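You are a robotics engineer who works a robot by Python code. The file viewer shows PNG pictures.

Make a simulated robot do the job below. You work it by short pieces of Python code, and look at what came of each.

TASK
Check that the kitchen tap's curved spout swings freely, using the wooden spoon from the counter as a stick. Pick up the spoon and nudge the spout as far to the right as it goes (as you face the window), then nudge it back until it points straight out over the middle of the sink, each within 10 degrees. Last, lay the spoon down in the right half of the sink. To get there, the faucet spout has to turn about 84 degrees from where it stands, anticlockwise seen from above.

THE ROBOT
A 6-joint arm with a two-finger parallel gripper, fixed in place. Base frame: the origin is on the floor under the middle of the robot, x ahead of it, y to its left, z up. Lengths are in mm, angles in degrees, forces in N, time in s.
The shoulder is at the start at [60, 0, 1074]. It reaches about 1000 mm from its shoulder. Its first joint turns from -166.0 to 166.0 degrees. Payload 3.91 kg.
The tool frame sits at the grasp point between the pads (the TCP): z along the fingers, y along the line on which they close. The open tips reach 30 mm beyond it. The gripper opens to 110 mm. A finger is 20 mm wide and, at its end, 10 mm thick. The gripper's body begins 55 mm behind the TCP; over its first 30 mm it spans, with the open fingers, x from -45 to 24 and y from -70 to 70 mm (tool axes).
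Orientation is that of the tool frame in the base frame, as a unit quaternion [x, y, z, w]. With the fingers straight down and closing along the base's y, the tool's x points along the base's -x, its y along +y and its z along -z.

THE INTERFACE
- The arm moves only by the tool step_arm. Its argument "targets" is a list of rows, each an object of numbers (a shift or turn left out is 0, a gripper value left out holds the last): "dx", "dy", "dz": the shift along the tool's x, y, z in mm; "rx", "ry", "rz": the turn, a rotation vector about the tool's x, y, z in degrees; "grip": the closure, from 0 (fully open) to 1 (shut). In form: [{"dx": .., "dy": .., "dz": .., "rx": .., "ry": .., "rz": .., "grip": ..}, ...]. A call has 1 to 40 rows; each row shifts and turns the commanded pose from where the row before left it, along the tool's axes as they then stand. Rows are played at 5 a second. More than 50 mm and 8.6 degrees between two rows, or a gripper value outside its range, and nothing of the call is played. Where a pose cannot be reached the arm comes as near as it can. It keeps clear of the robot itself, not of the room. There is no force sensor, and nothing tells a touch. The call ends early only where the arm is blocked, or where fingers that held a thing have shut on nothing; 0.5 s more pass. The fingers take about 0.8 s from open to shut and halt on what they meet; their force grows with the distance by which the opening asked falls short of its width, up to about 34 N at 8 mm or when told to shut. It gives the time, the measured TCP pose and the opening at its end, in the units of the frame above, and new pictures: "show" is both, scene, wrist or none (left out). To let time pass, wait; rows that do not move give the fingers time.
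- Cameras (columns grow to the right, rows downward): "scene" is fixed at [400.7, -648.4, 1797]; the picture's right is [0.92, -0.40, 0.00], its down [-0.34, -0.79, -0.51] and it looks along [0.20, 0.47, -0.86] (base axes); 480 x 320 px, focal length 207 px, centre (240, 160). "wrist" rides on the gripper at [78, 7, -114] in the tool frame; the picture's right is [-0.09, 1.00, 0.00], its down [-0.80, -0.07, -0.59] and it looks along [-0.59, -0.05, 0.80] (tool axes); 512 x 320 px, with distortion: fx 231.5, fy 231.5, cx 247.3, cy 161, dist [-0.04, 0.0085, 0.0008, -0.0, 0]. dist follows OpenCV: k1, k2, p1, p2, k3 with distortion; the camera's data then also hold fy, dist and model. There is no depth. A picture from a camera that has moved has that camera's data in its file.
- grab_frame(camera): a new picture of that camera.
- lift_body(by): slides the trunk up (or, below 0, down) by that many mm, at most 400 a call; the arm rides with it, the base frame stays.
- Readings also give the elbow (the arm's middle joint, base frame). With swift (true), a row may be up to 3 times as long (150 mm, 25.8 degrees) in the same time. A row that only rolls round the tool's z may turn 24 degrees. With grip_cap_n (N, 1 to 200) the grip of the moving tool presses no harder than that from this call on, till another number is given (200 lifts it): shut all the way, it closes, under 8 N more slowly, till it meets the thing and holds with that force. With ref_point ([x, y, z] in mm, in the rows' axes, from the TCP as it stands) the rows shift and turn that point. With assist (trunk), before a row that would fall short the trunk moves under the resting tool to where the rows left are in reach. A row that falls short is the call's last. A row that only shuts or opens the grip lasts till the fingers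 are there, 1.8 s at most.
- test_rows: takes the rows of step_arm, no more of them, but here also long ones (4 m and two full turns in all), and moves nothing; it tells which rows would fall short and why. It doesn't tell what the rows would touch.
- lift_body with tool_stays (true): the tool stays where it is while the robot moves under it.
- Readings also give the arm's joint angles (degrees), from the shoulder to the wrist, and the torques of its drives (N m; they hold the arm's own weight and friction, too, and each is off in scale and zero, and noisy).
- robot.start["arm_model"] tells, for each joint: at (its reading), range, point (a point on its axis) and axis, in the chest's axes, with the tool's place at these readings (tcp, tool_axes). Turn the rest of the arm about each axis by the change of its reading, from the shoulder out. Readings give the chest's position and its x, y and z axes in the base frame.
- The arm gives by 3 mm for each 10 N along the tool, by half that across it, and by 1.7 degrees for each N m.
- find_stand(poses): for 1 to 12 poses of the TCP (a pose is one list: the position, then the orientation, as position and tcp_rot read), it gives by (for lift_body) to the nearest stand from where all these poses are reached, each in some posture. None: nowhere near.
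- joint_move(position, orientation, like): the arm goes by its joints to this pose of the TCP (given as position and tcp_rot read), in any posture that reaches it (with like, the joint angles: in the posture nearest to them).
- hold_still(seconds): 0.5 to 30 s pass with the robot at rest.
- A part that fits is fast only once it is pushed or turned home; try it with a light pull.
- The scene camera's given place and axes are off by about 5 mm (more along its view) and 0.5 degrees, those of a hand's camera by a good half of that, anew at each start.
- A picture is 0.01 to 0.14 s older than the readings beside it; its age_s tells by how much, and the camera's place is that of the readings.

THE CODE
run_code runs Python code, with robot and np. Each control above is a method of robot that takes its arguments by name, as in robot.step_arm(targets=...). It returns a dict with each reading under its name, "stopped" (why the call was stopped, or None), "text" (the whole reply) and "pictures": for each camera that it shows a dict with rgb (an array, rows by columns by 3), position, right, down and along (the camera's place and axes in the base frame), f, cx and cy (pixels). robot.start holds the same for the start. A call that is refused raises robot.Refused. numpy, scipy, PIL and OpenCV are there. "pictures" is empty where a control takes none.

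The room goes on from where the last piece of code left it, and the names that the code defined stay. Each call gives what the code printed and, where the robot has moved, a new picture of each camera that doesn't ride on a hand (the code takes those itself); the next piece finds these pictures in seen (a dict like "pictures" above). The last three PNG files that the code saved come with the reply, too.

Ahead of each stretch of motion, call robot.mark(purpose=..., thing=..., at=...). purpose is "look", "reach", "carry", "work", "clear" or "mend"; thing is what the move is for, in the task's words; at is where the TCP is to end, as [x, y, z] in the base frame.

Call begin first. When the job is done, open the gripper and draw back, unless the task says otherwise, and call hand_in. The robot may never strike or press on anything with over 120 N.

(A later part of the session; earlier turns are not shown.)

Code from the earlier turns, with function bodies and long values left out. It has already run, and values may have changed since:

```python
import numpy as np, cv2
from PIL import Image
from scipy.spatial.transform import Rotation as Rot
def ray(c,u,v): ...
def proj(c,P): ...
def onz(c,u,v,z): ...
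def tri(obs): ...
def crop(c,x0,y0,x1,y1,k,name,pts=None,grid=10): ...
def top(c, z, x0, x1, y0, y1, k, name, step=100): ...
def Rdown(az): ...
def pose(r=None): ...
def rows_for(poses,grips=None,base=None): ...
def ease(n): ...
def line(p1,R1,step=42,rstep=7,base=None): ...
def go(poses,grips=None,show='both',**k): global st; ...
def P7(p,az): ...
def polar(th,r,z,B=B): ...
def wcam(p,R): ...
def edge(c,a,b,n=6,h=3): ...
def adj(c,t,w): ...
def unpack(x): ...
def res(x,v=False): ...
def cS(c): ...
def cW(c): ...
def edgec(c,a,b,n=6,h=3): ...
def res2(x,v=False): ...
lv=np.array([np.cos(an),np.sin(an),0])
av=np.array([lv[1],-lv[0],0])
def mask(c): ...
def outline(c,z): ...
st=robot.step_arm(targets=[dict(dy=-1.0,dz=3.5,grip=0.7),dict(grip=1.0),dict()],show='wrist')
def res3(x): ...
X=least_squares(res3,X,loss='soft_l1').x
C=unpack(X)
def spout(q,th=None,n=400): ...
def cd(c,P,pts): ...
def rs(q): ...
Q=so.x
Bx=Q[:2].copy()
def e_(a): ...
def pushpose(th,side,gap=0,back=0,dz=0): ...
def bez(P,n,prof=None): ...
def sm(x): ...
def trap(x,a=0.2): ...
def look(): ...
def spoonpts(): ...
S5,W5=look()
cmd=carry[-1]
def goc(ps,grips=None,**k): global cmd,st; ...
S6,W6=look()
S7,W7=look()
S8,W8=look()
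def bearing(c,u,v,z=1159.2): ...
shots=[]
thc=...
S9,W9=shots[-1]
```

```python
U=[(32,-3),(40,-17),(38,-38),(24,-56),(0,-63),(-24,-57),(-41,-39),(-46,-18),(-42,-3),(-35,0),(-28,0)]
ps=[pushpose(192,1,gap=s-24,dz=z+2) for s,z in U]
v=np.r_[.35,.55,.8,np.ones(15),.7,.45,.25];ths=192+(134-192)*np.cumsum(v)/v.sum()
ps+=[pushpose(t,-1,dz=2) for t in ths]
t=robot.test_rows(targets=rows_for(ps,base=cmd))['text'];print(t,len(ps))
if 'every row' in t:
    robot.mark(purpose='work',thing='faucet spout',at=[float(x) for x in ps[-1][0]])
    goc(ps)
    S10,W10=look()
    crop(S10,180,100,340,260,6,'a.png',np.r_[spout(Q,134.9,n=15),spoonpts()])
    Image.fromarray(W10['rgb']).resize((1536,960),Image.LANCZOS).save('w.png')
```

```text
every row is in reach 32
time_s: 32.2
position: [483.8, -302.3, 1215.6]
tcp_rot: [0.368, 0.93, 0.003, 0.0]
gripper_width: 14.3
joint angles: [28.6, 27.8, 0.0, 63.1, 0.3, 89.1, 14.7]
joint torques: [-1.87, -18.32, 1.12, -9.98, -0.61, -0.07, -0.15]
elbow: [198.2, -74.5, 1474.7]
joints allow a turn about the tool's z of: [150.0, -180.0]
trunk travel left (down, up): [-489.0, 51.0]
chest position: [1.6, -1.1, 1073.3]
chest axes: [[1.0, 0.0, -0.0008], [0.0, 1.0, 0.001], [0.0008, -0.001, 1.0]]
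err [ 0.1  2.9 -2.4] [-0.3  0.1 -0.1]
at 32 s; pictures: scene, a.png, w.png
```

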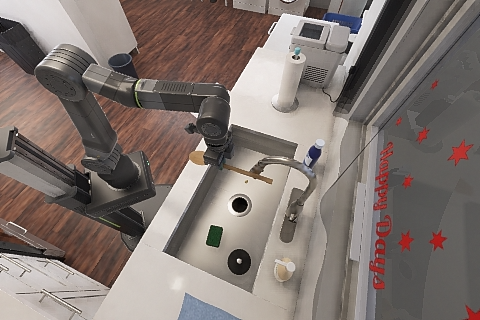

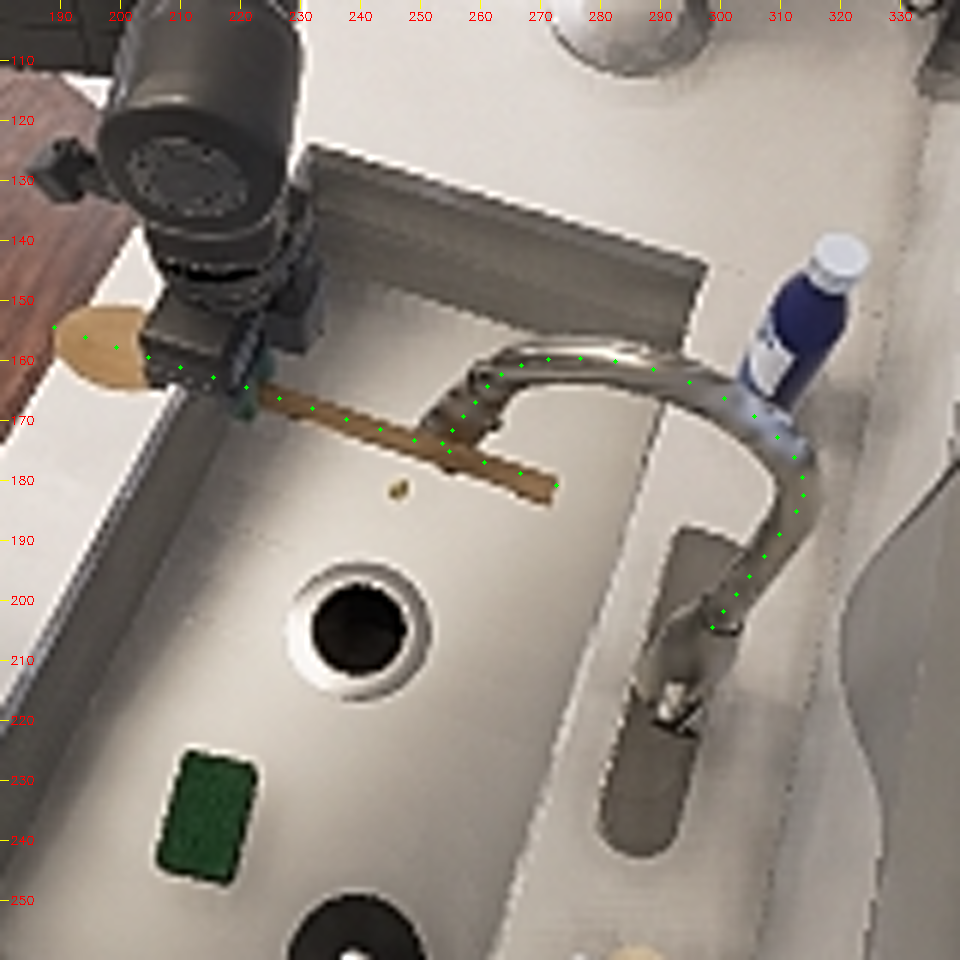

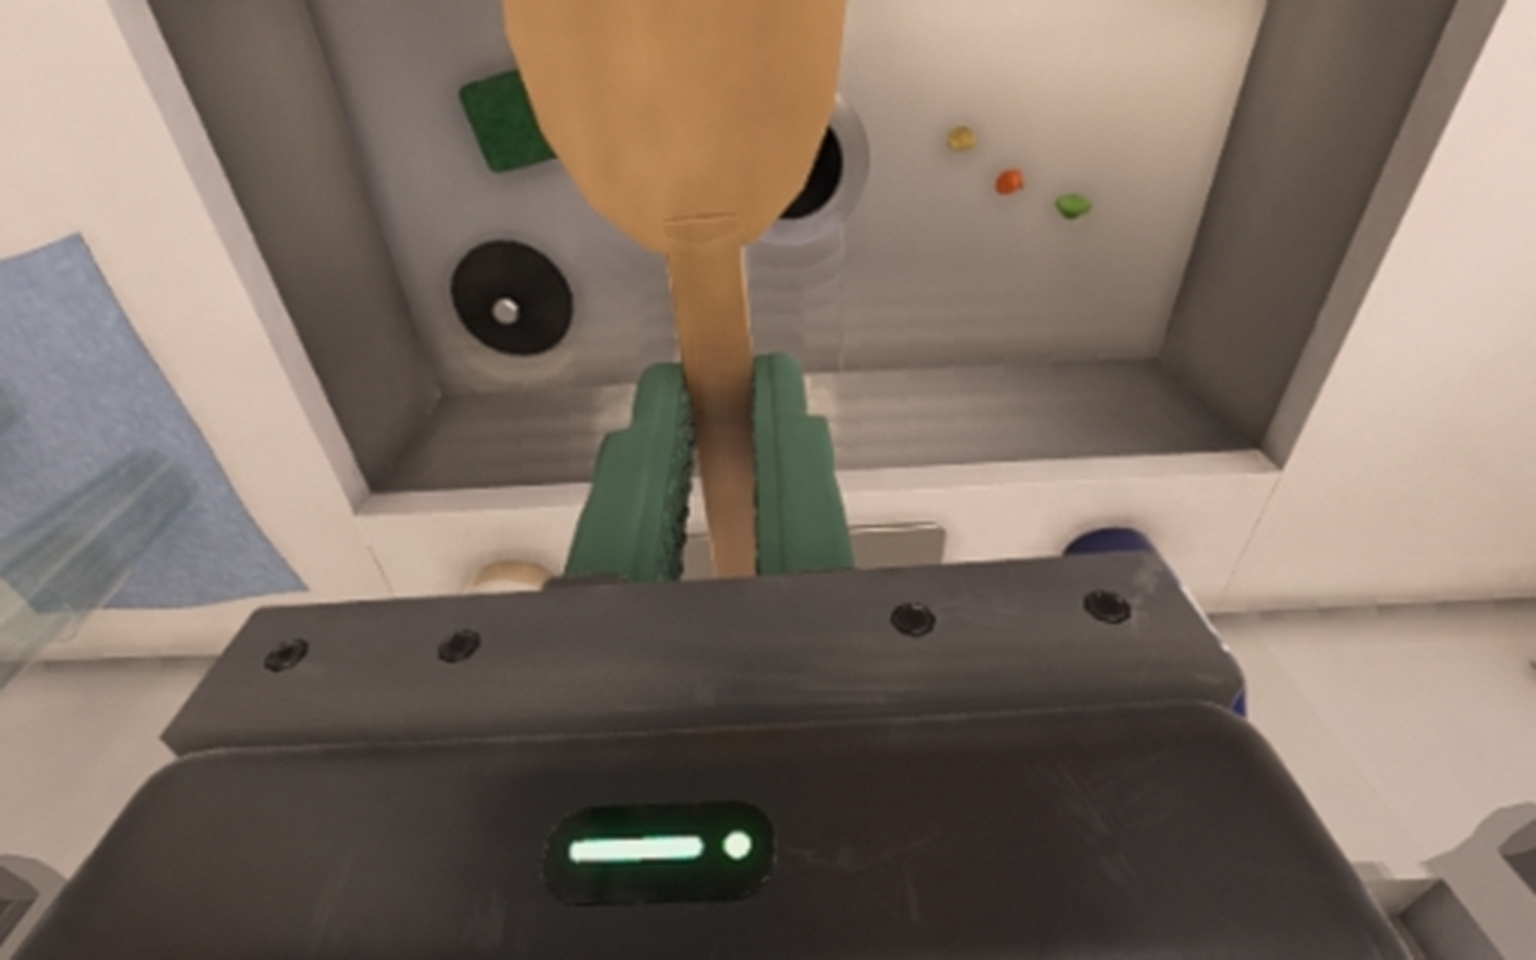

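```python
l0=(X[34]+X[35])/2
def K(p):return np.array([p@av,p@lv-l0,p[2]])
def T(*o):
    p,r=tri([(c,u/3,v/3) for c,u,v in o]);return K(p),r
print('floor BL',T((W5,1040,216),(W6,1113,331),(W7,1056,540),(W10,1160,358),(C['W0'],792,545)))
print('floor BR',T((W5,408,504),(W6,402,428),(W7,472,182),(W10,441,393),(C['W0'],347,255)))
print('floor FL',T((W7,1376,279),(W8,1364,343),(C['W1'],818,338)))
print('rim BR',T((W6,308,551),(W7,380,263),(W10,355,515),(C['W0'],254,323)))
print('rim BL',T((W6,1225,435),(W5,1142,298),(W10,1283,470)))
print('rim FL',T((W9,1502,484),(C['S'],694,372)))
print('drain',T((W7,947,224),(W8,973,245),(W9,969,256),(C['W0'],684,316),(C['W1'],502,167),(C['S'],719,614)))
print('red',T((W6,927,164),(W7,1071,355),(W10,1010,182),(C['W0'],783,411),(C['W1'],610,314),(C['S'],764,532)))
print('yel',T((W6,870,127),(W7,1069,301),(W10,961,138),(C['W0'],775,375),(C['W1'],605,265),(C['S'],740,545)))
print('sponge top BR',T((W5,329,313),(W6,414,210),(W10,492,173),(C['S'],657,743)))
print('sponge',[K(onz(W6,u/3,v/3,738)) for u,v in((369,135),(414,210),(512,168),(474,88))])
print('stopper',[K(onz(W6,u/3,v/3,720)) for u,v in((515,325),(395,325),(445,272),(465,382))])
print('flange',[K(onz(C['S'],u,v,717)) for u,v in((236,216.3),(243,193.8))])
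def fk(q):
    m=robot.start['arm_model'];R=Rot.identity();t=np.zeros(3);out=[]
    for i in range(7):
        pt=R.apply(m['point'][i])+t;ax=R.apply(m['axis'][i]);out.append((pt+np.array(st['chest position']),ax))
        Ri=Rot.from_rotvec(ax*np.radians(q[i]-m['at'][i]));R=Ri*R;t=Ri.apply(t-pt)+pt
    return out
J=fk([46.5,37.6,0,48.6,0.2,94,-40.4]);wp,wa=J[5];fw=np.cross(wa,[0,0,1])
crop(S7,150,120,290,260,7,'a.png',[wp+wa*s+fw*r for s in(-50,0,50,100) for r in(-40,0,40)])
```

```text
floor BL (array([797.8, 353.2, 716.5]), [0.9, 3.2, 2.3, 1.6, 1.8])
floor BR (array([ 803.5, -362.7,  706.2]), [2.3, 2.6, 2.5, 1.2, 2.3])
floor FL (array([429.5, 318.9, 761. ]), [10.6, 10.7, 21.3])
rim BR (array([ 796.5, -357.6,  910.5]), [0.3, 0.4, 0.5, 0.6])
rim BL (array([790.8, 348.7, 914.9]), [0.7, 0.5, 0.2])
rim FL (array([414.5, 348.8, 910.7]), [1.1, 1.1])
drain (array([603.1,  -5.6, 713.2]), [2.2, 2.0, 2.7, 2.0, 0.2, 4.6])
red (array([624.7, 178. , 720.3]), [1.1, 2.6, 0.7, 0.3, 1.4, 2.6])
yel (array([590. , 133.8, 719.9]), [0.7, 2.6, 0.9, 1.0, 0.3, 2.7])
sponge top BR (array([ 590.5, -241.3,  742.5]), [0.7, 1.4, 1.2, 0.8])
sponge [array([ 531.1, -253.2,  738. ]), array([ 590.9, -242. ,  738. ]), array([ 573. , -150.7,  738. ]), array([ 513.9, -159.9,  738. ])]
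stopper [array([ 708.5, -200.9,  720. ]), array([ 690.2, -312.8,  720. ]), array([ 649.8, -245.9,  720. ]), array([ 758.1, -270.3,  720. ])]
flange [array([606.6, -67.6, 717. ]), array([595.6,  61.8, 717. ])]
at 32 s; pictures: a.png
```

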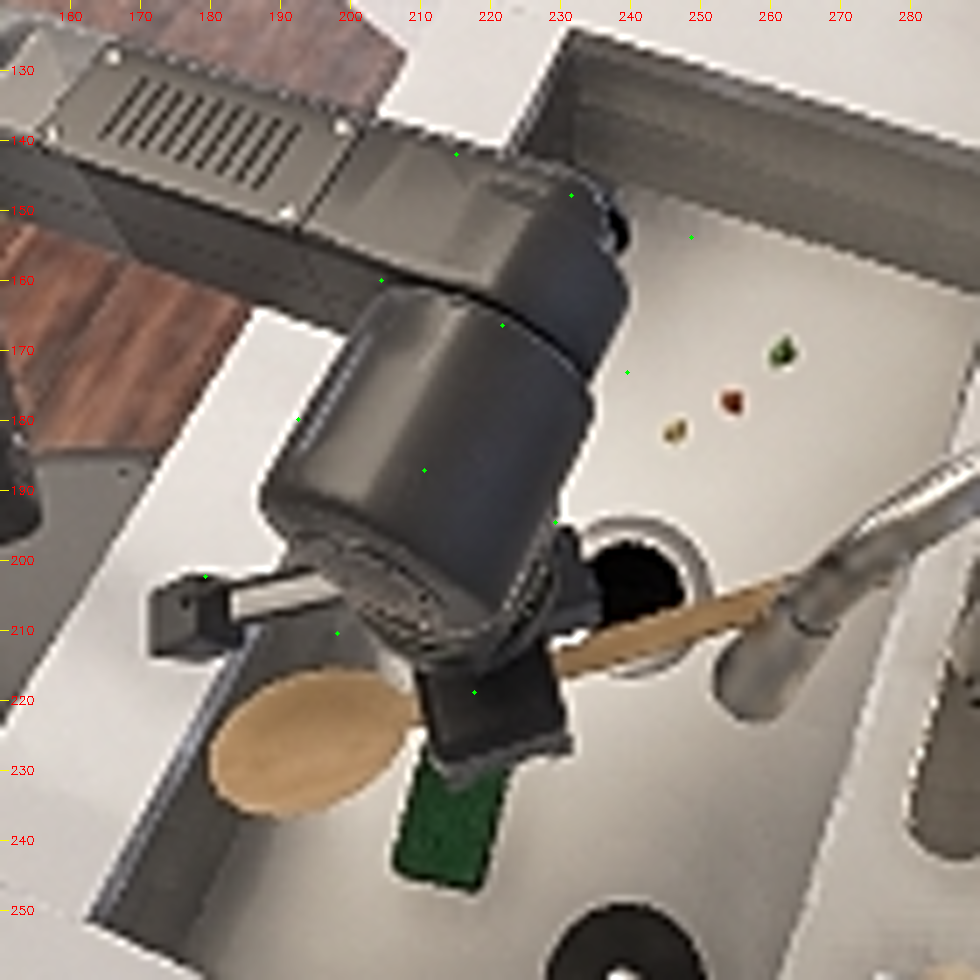

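```python
def Wk(a,l,z):return a*av+(l+l0)*lv+np.array([0,0,z])
off=pose()[0]-cmd[0];off[:2]=[-0.5,2]
pl=Wk(570,-103,757)
v=np.r_[.25,.5,.75,np.ones(11),.85,.65,.45,.25];prof=np.cumsum(v)/v.sum()
k0=K(cmd[0]+off);print(k0)
ps=[]
for i,f in enumerate(prof):
    gl=[.15,.38,.62,.82,.94,1][min(i,5)];gz=max(0,(f-prof[0])/(1-prof[0]))
    a=k0[0]+(562-k0[0])*gl+8*sm((gz-0.65)/0.3)
    ps.append((Wk(a,k0[1]+(-103-k0[1])*gl,k0[2]+(757-k0[2])*gz)-off,Rdown(136.75-2.75*gl)))
t=robot.test_rows(targets=rows_for(ps,base=cmd))['text'];print(t)
if 'every row' in t:
    robot.mark(purpose='carry',thing='wooden spoon',at=[float(x) for x in Wk(570,-103,744)])
    goc(ps);print(K(pose()[0]))
    S11,W11=look()
    crop(S11,160,120,330,290,6,'a.png',spout(Q,134.9,n=15))
    Image.fromarray(W11['rgb']).resize((1536,960),Image.LANCZOS).save('w.png')
```

```text
[ 555.7  -47.4 1215.6]
every row is in reach
time_s: 36.1
position: [453.8, -351.9, 756.2]
tcp_rot: [0.392, 0.92, 0.003, -0.001]
gripper_width: 14.3
joint angles: [34.8, 66.1, 0.0, 81.7, 0.5, 32.2, 11.0]
joint torques: [-1.04, -25.46, 1.06, -3.92, -0.4, 0.04, 0.0]
elbow: [368.1, -213.8, 1291.2]
joints allow a turn about the tool's z of: [160.0, -180.0]
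trunk travel left (down, up): [-489.0, 51.0]
chest position: [0.7, -1.1, 1074.3]
chest axes: [[1.0, 0.0, -0.0013], [0.0, 1.0, 0.0014], [0.0013, -0.0014, 1.0]]
err [-0.6  2.6 -3.2] [-0.3  0.2  0.2]
[ 569.5 -102.7  756.2]
at 36 s; pictures: scene, a.png, w.png
```

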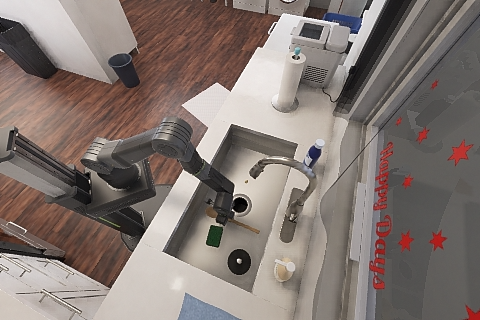

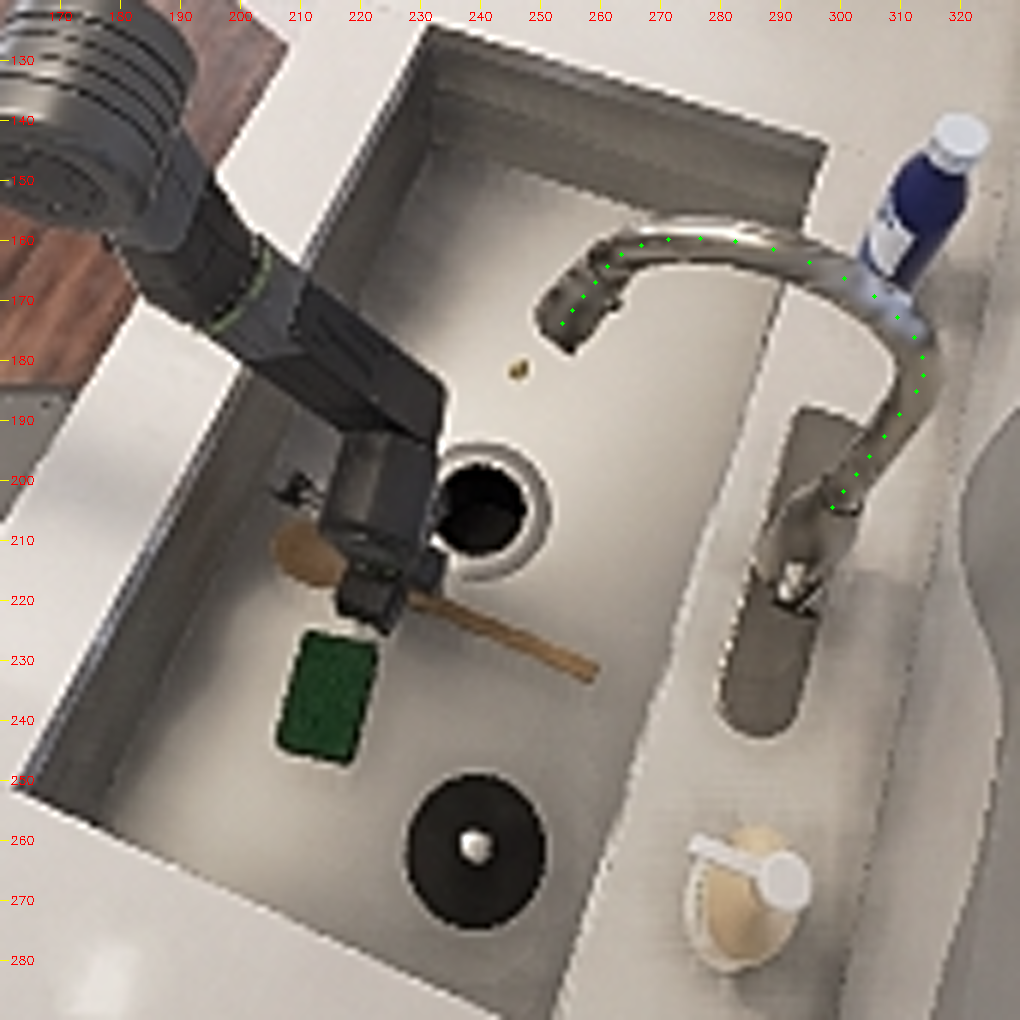

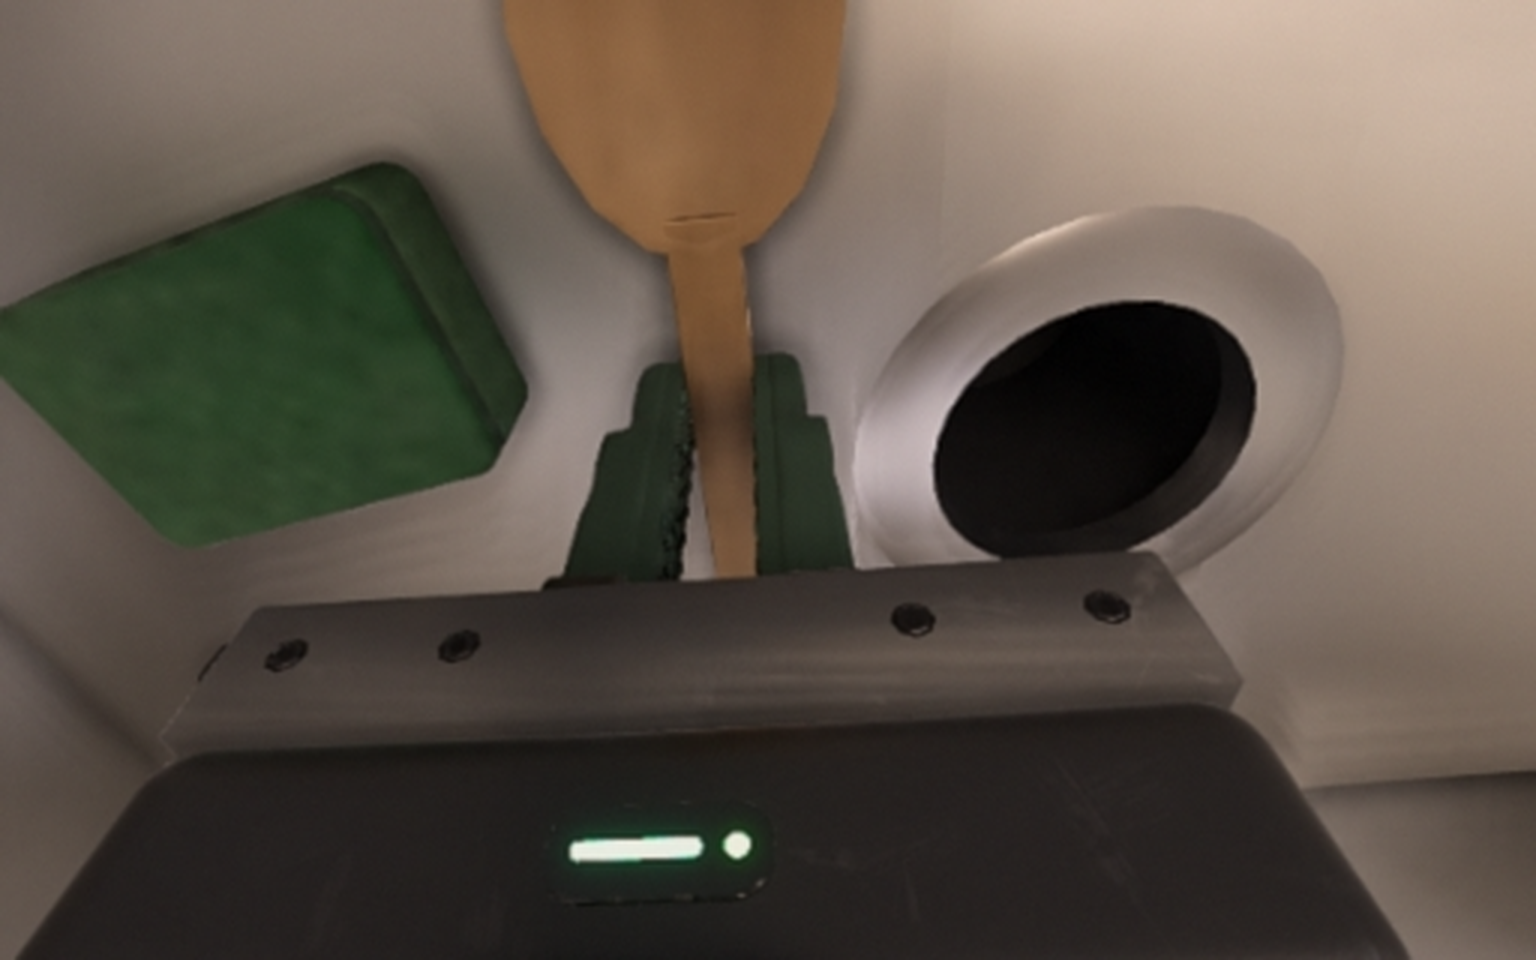

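```python
def circ(c,pts,z):
    P=np.array([K(onz(c,u/3,v/3,z))[:2] for u,v in pts]);s=np.linalg.lstsq(np.c_[2*P,np.ones(len(P))],(P**2).sum(1),rcond=None)[0]
    return np.r_[s[:2],np.sqrt(s[2]+s[:2]@s[:2])]
f11=[(853,470),(880,375),(950,290),(1050,229),(1170,205),(1280,236),(1344,345),(1310,460),(1230,548),(872,545)]
f7=[(873,232),(900,172),(960,147),(1005,168),(1023,212),(1000,270),(938,299),(890,278)]
f1=[(438,150),(497,100),(548,122),(566,175),(513,235),(458,207)]
for z in (706,710,714,718,722):print(z,circ(W11,f11,z),circ(W7,f7,z),circ(C['W1'],f1,z))
print(T((W11,180,549),(W5,329,313),(W6,414,210),(W10,492,173)))
print(T((W11,528,393),(W5,403,243),(W6,518,162)),T((W11,398,162),(W5,346,185),(W6,482,86)))
print(bearing(S11,254,173.3))
```

```text
706 [608.6  -3.   67.5] [605.5  -2.5  65.4] [607.   -3.2  67.5]
710 [605.7  -5.2  65.9] [605.2  -4.1  65. ] [605.5  -3.1  67.2]
714 [602.8  -7.3  64.2] [604.9  -5.8  64.6] [604.   -3.   66.8]
718 [599.8  -9.4  62.6] [604.6  -7.4  64.1] [602.4  -2.8  66.5]
722 [596.9 -11.6  60.9] [604.3  -9.   63.7] [600.9  -2.7  66.1]
(array([ 590.3, -243. ,  739.9]), [1.2, 0.9, 1.9, 0.4])
(array([ 574. , -156.3,  707.3]), [1.4, 2.5, 1.6]) (array([ 513.9, -162.2,  717. ]), [2.0, 1.2, 1.7])
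(np.float64(134.1), np.float64(185.2))
at 36 s; pictures: none, as the robot has not moved
```

```python
tq0=np.array(st['joint torques']);b=cmd
goc([(b[0]-[0,0,d],b[1]) for d in (6,10.5,13)]);print(np.array(st['joint torques'])-tq0)
```

```text
time_s: 37.0
position: [451.7, -351.8, 743.4]
tcp_rot: [0.392, 0.92, 0.002, 0.0]
gripper_width: 14.3
joint angles: [34.7, 67.5, 0.0, 81.4, 0.4, 30.9, 11.0]
joint torques: [-0.59, -25.12, 1.12, -3.56, -0.38, 0.21, -0.06]
elbow: [370.2, -214.8, 1286.6]
joints allow a turn about the tool's z of: [160.0, -180.0]
trunk travel left (down, up): [-489.0, 51.0]
chest position: [0.7, -1.1, 1074.3]
chest axes: [[1.0, 0.0, -0.0013], [0.0, 1.0, 0.0014], [0.0013, -0.0014, 1.0]]
err [-2.7  2.7 -3. ] [-0.2  0.1  0.2]
[ 0.5  0.3  0.1  0.4  0.   0.2 -0.1]
at 37 s; pictures: scene
```

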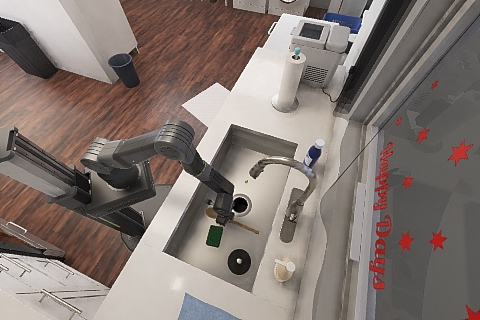

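```python
for d in (15.5,18,20.5):
    goc([(b[0]-[0,0,d],b[1])]);dq=np.array(st['joint torques'])-tq0;print(dq)
    touched=dq[1]>1.5 or abs(dq[5])>0.4
    if touched:break
if touched:
    c0=cmd;pend=Wk(450,-70,1130)
    v=np.r_[.2,.45,.75,np.ones(9),.7,.35];pts,f=bez([c0[0],c0[0]+[0,0,190],Wk(540,-95,1040),pend],len(v),np.cumsum(v)/v.sum())
    ps=[(c0[0]+[0,0,.5],c0[1]),(c0[0]+[0,0,.5],c0[1]),(c0[0]+[0,0,1],c0[1])]+[(p,c0[1]) for p in pts]
    gr=[0.8,0.62,0.62]+[0.62]*3+list(np.linspace(0.5,0,6))+[0]*5
    t=robot.test_rows(targets=rows_for(ps,base=cmd))['text'];print(t)
    if 'every row' in t:
        robot.mark(purpose='clear',thing='wooden spoon',at=[float(x) for x in pend])
        goc(ps,gr)
S12,W12=look()
Image.fromarray(S12['rgb']).resize((1440,960),Image.LANCZOS).save('s.png')
crop(S12,160,120,330,290,6,'a.png',spout(Q,134.9,n=15))
Image.fromarray(W12['rgb']).resize((1536,960),Image.LANCZOS).save('w.png')
```

```text
time_s: 37.3
position: [451.8, -350.7, 742.0]
tcp_rot: [0.392, 0.92, 0.001, 0.004]
gripper_width: 14.3
joint angles: [34.7, 67.7, 0.0, 81.6, 0.2, 30.3, 11.4]
joint torques: [-1.06, -23.84, 1.08, -2.89, -0.32, 0.16, -0.11]
elbow: [374.3, -215.8, 1283.9]
joints allow a turn about the tool's z of: [160.0, -180.0]
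trunk travel left (down, up): [-489.0, 51.0]
chest position: [0.6, -1.0, 1074.3]
chest axes: [[1.0, 0.0, -0.0012], [0.0, 1.0, 0.0013], [0.0012, -0.0013, 1.0]]
err [-2.6  3.8 -1.9] [-0.3 -0.4  0.2]
[-0.   1.6  0.   1.   0.1  0.1 -0.1]
every row is in reach
time_s: 42.6
position: [392.9, -243.5, 1126.6]
tcp_rot: [0.392, 0.92, 0.001, 0.0]
gripper_width: 109.8
joint angles: [27.0, 17.6, 0.0, 91.9, 0.0, 70.4, 19.1]
joint torques: [-0.28, -13.03, 1.15, -8.54, -0.8, -0.09, -0.04]
elbow: [132.5, -38.9, 1497.8]
joints allow a turn about the tool's z of: [150.0, -190.0]
trunk travel left (down, up): [-489.0, 51.0]
chest position: [0.6, -0.3, 1073.6]
chest axes: [[1.0, 0.0, -0.0005], [0.0, 1.0, 0.0006], [0.0005, -0.0006, 1.0]]
err [ 0.2  0.6 -3.4] [-0.1  0.   0.2]
at 43 s; pictures: scene, s.png, a.png, w.png
```

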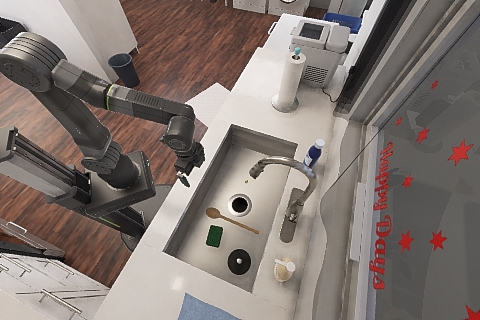

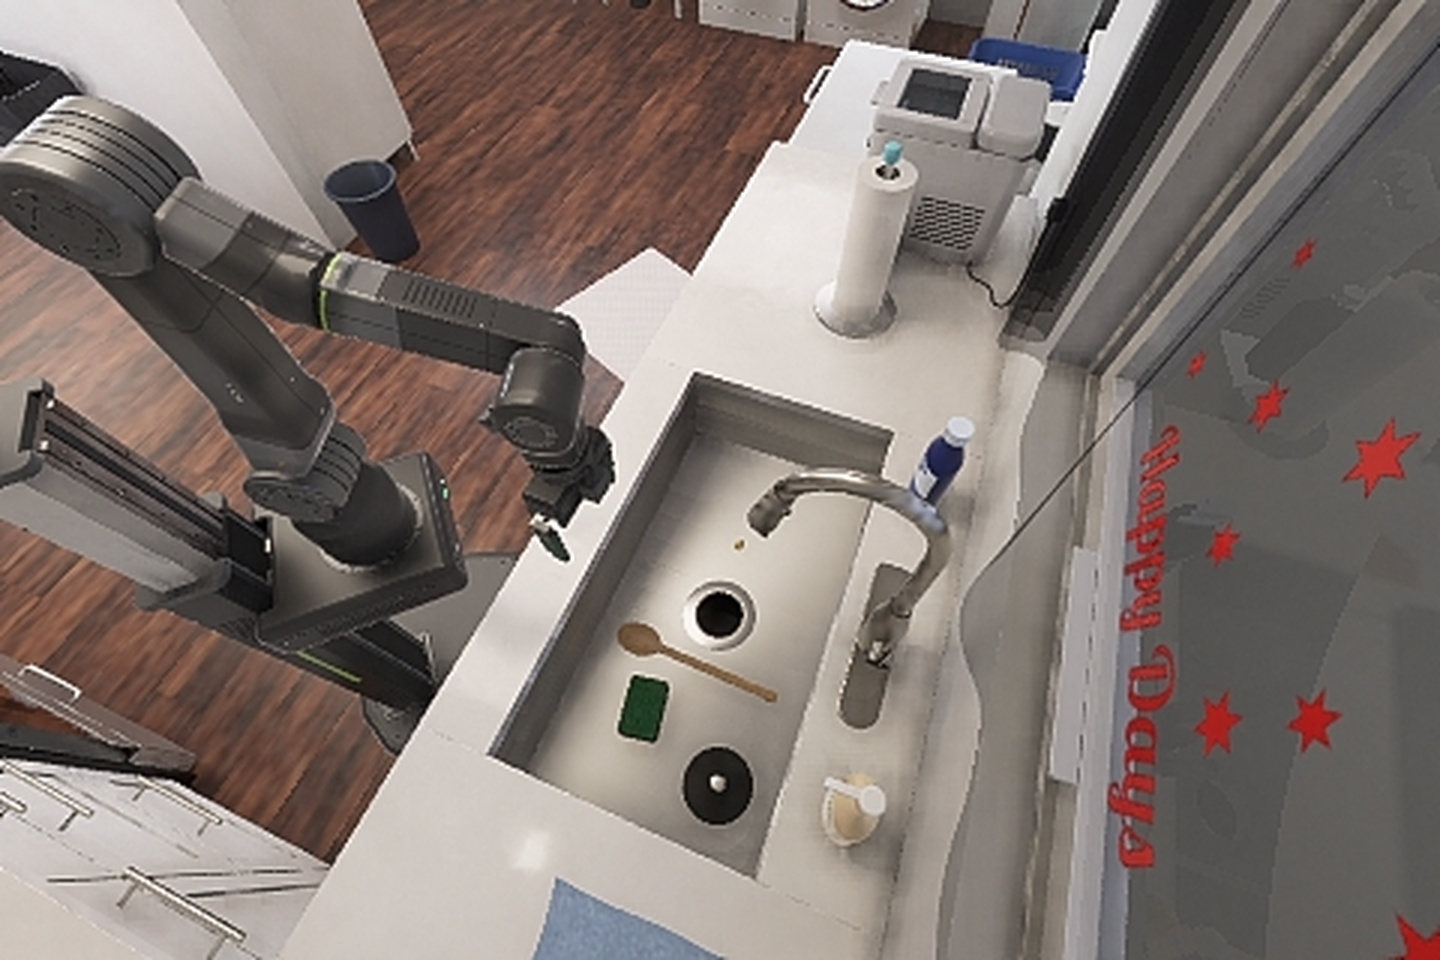

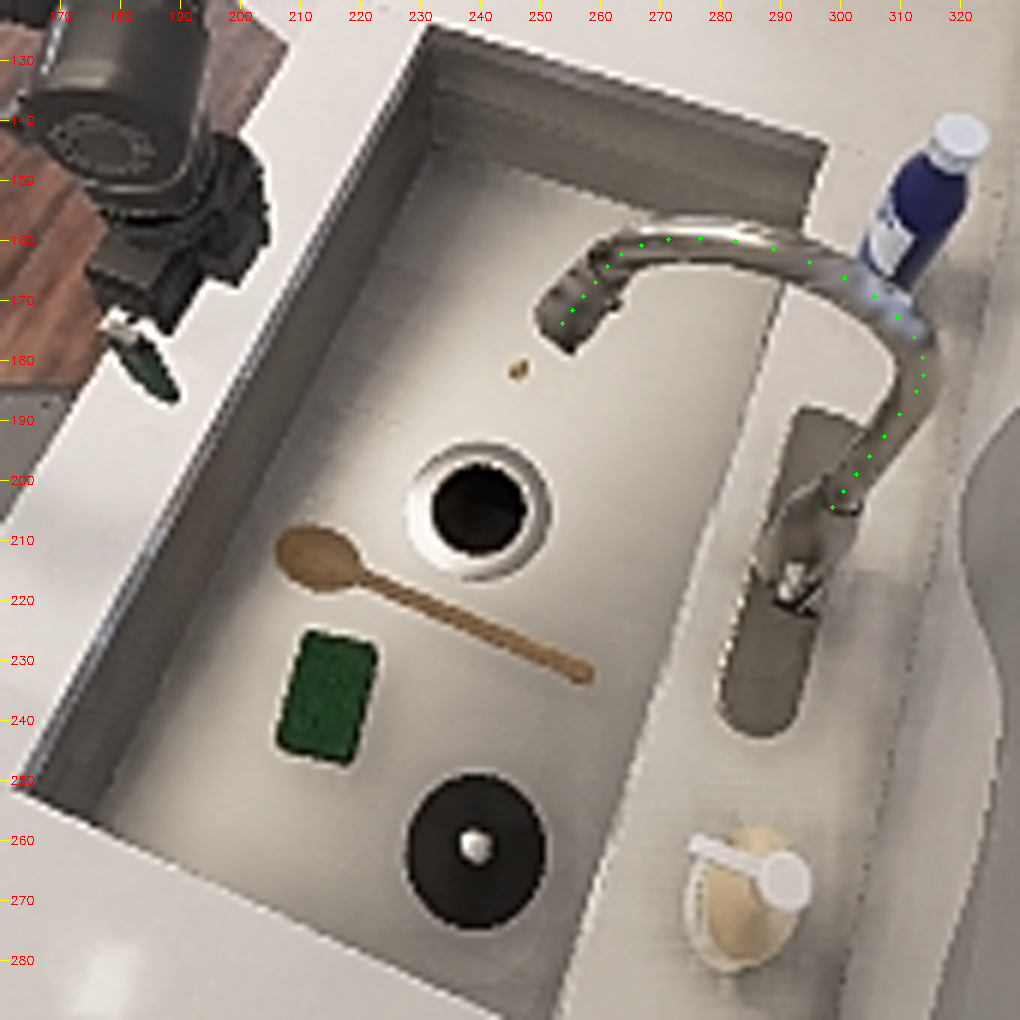

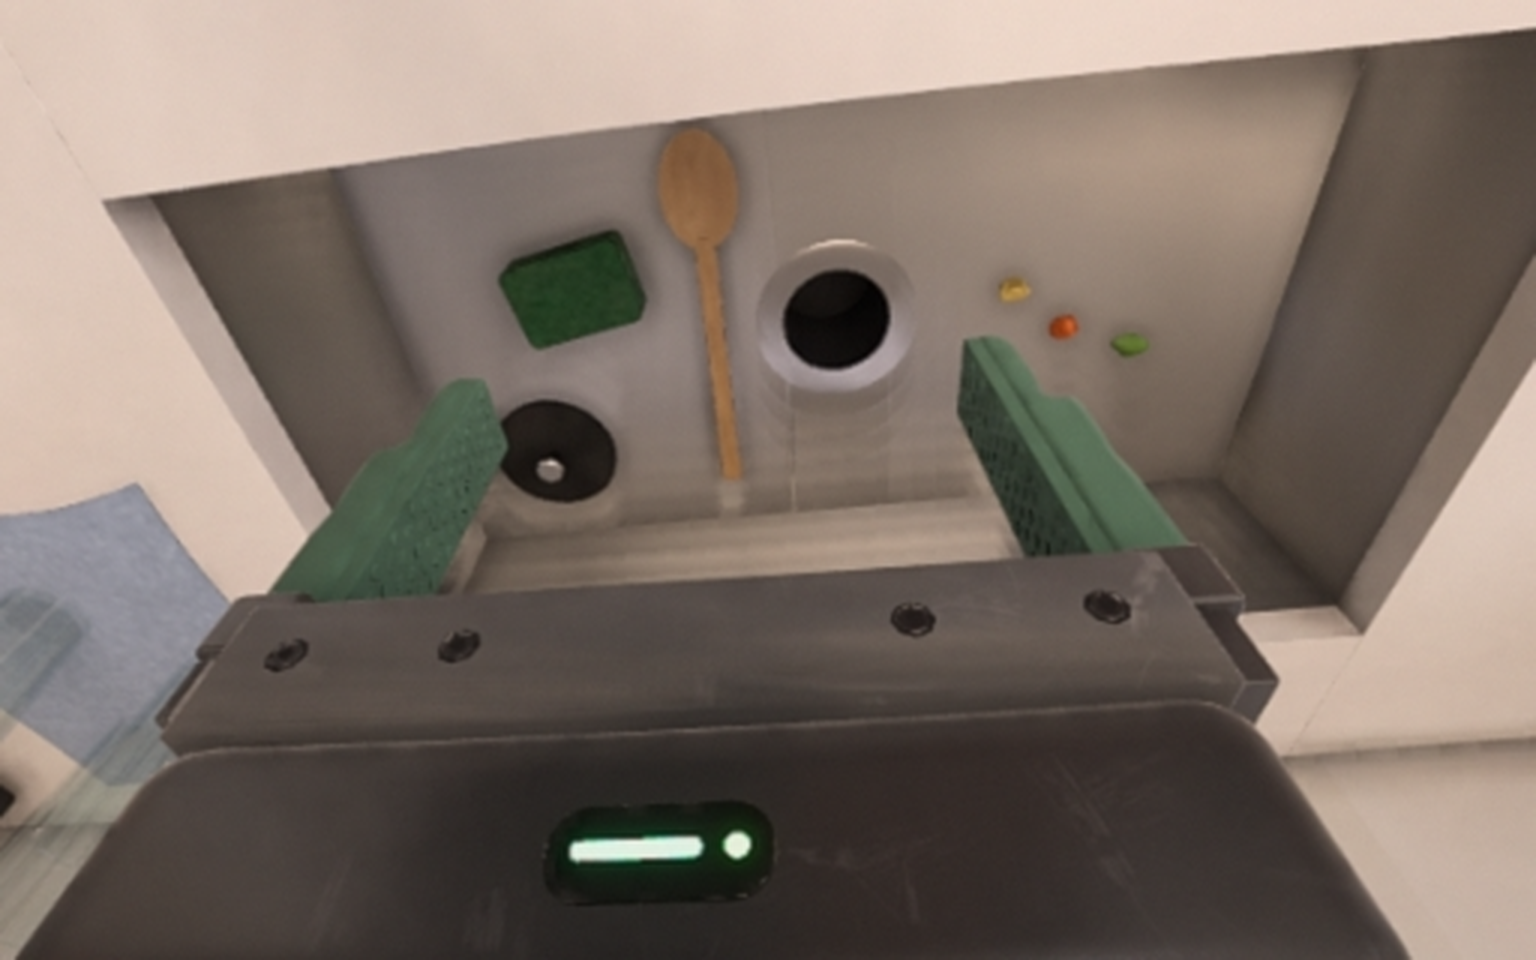

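Request:
hand_in()

```text
Handed in.
```

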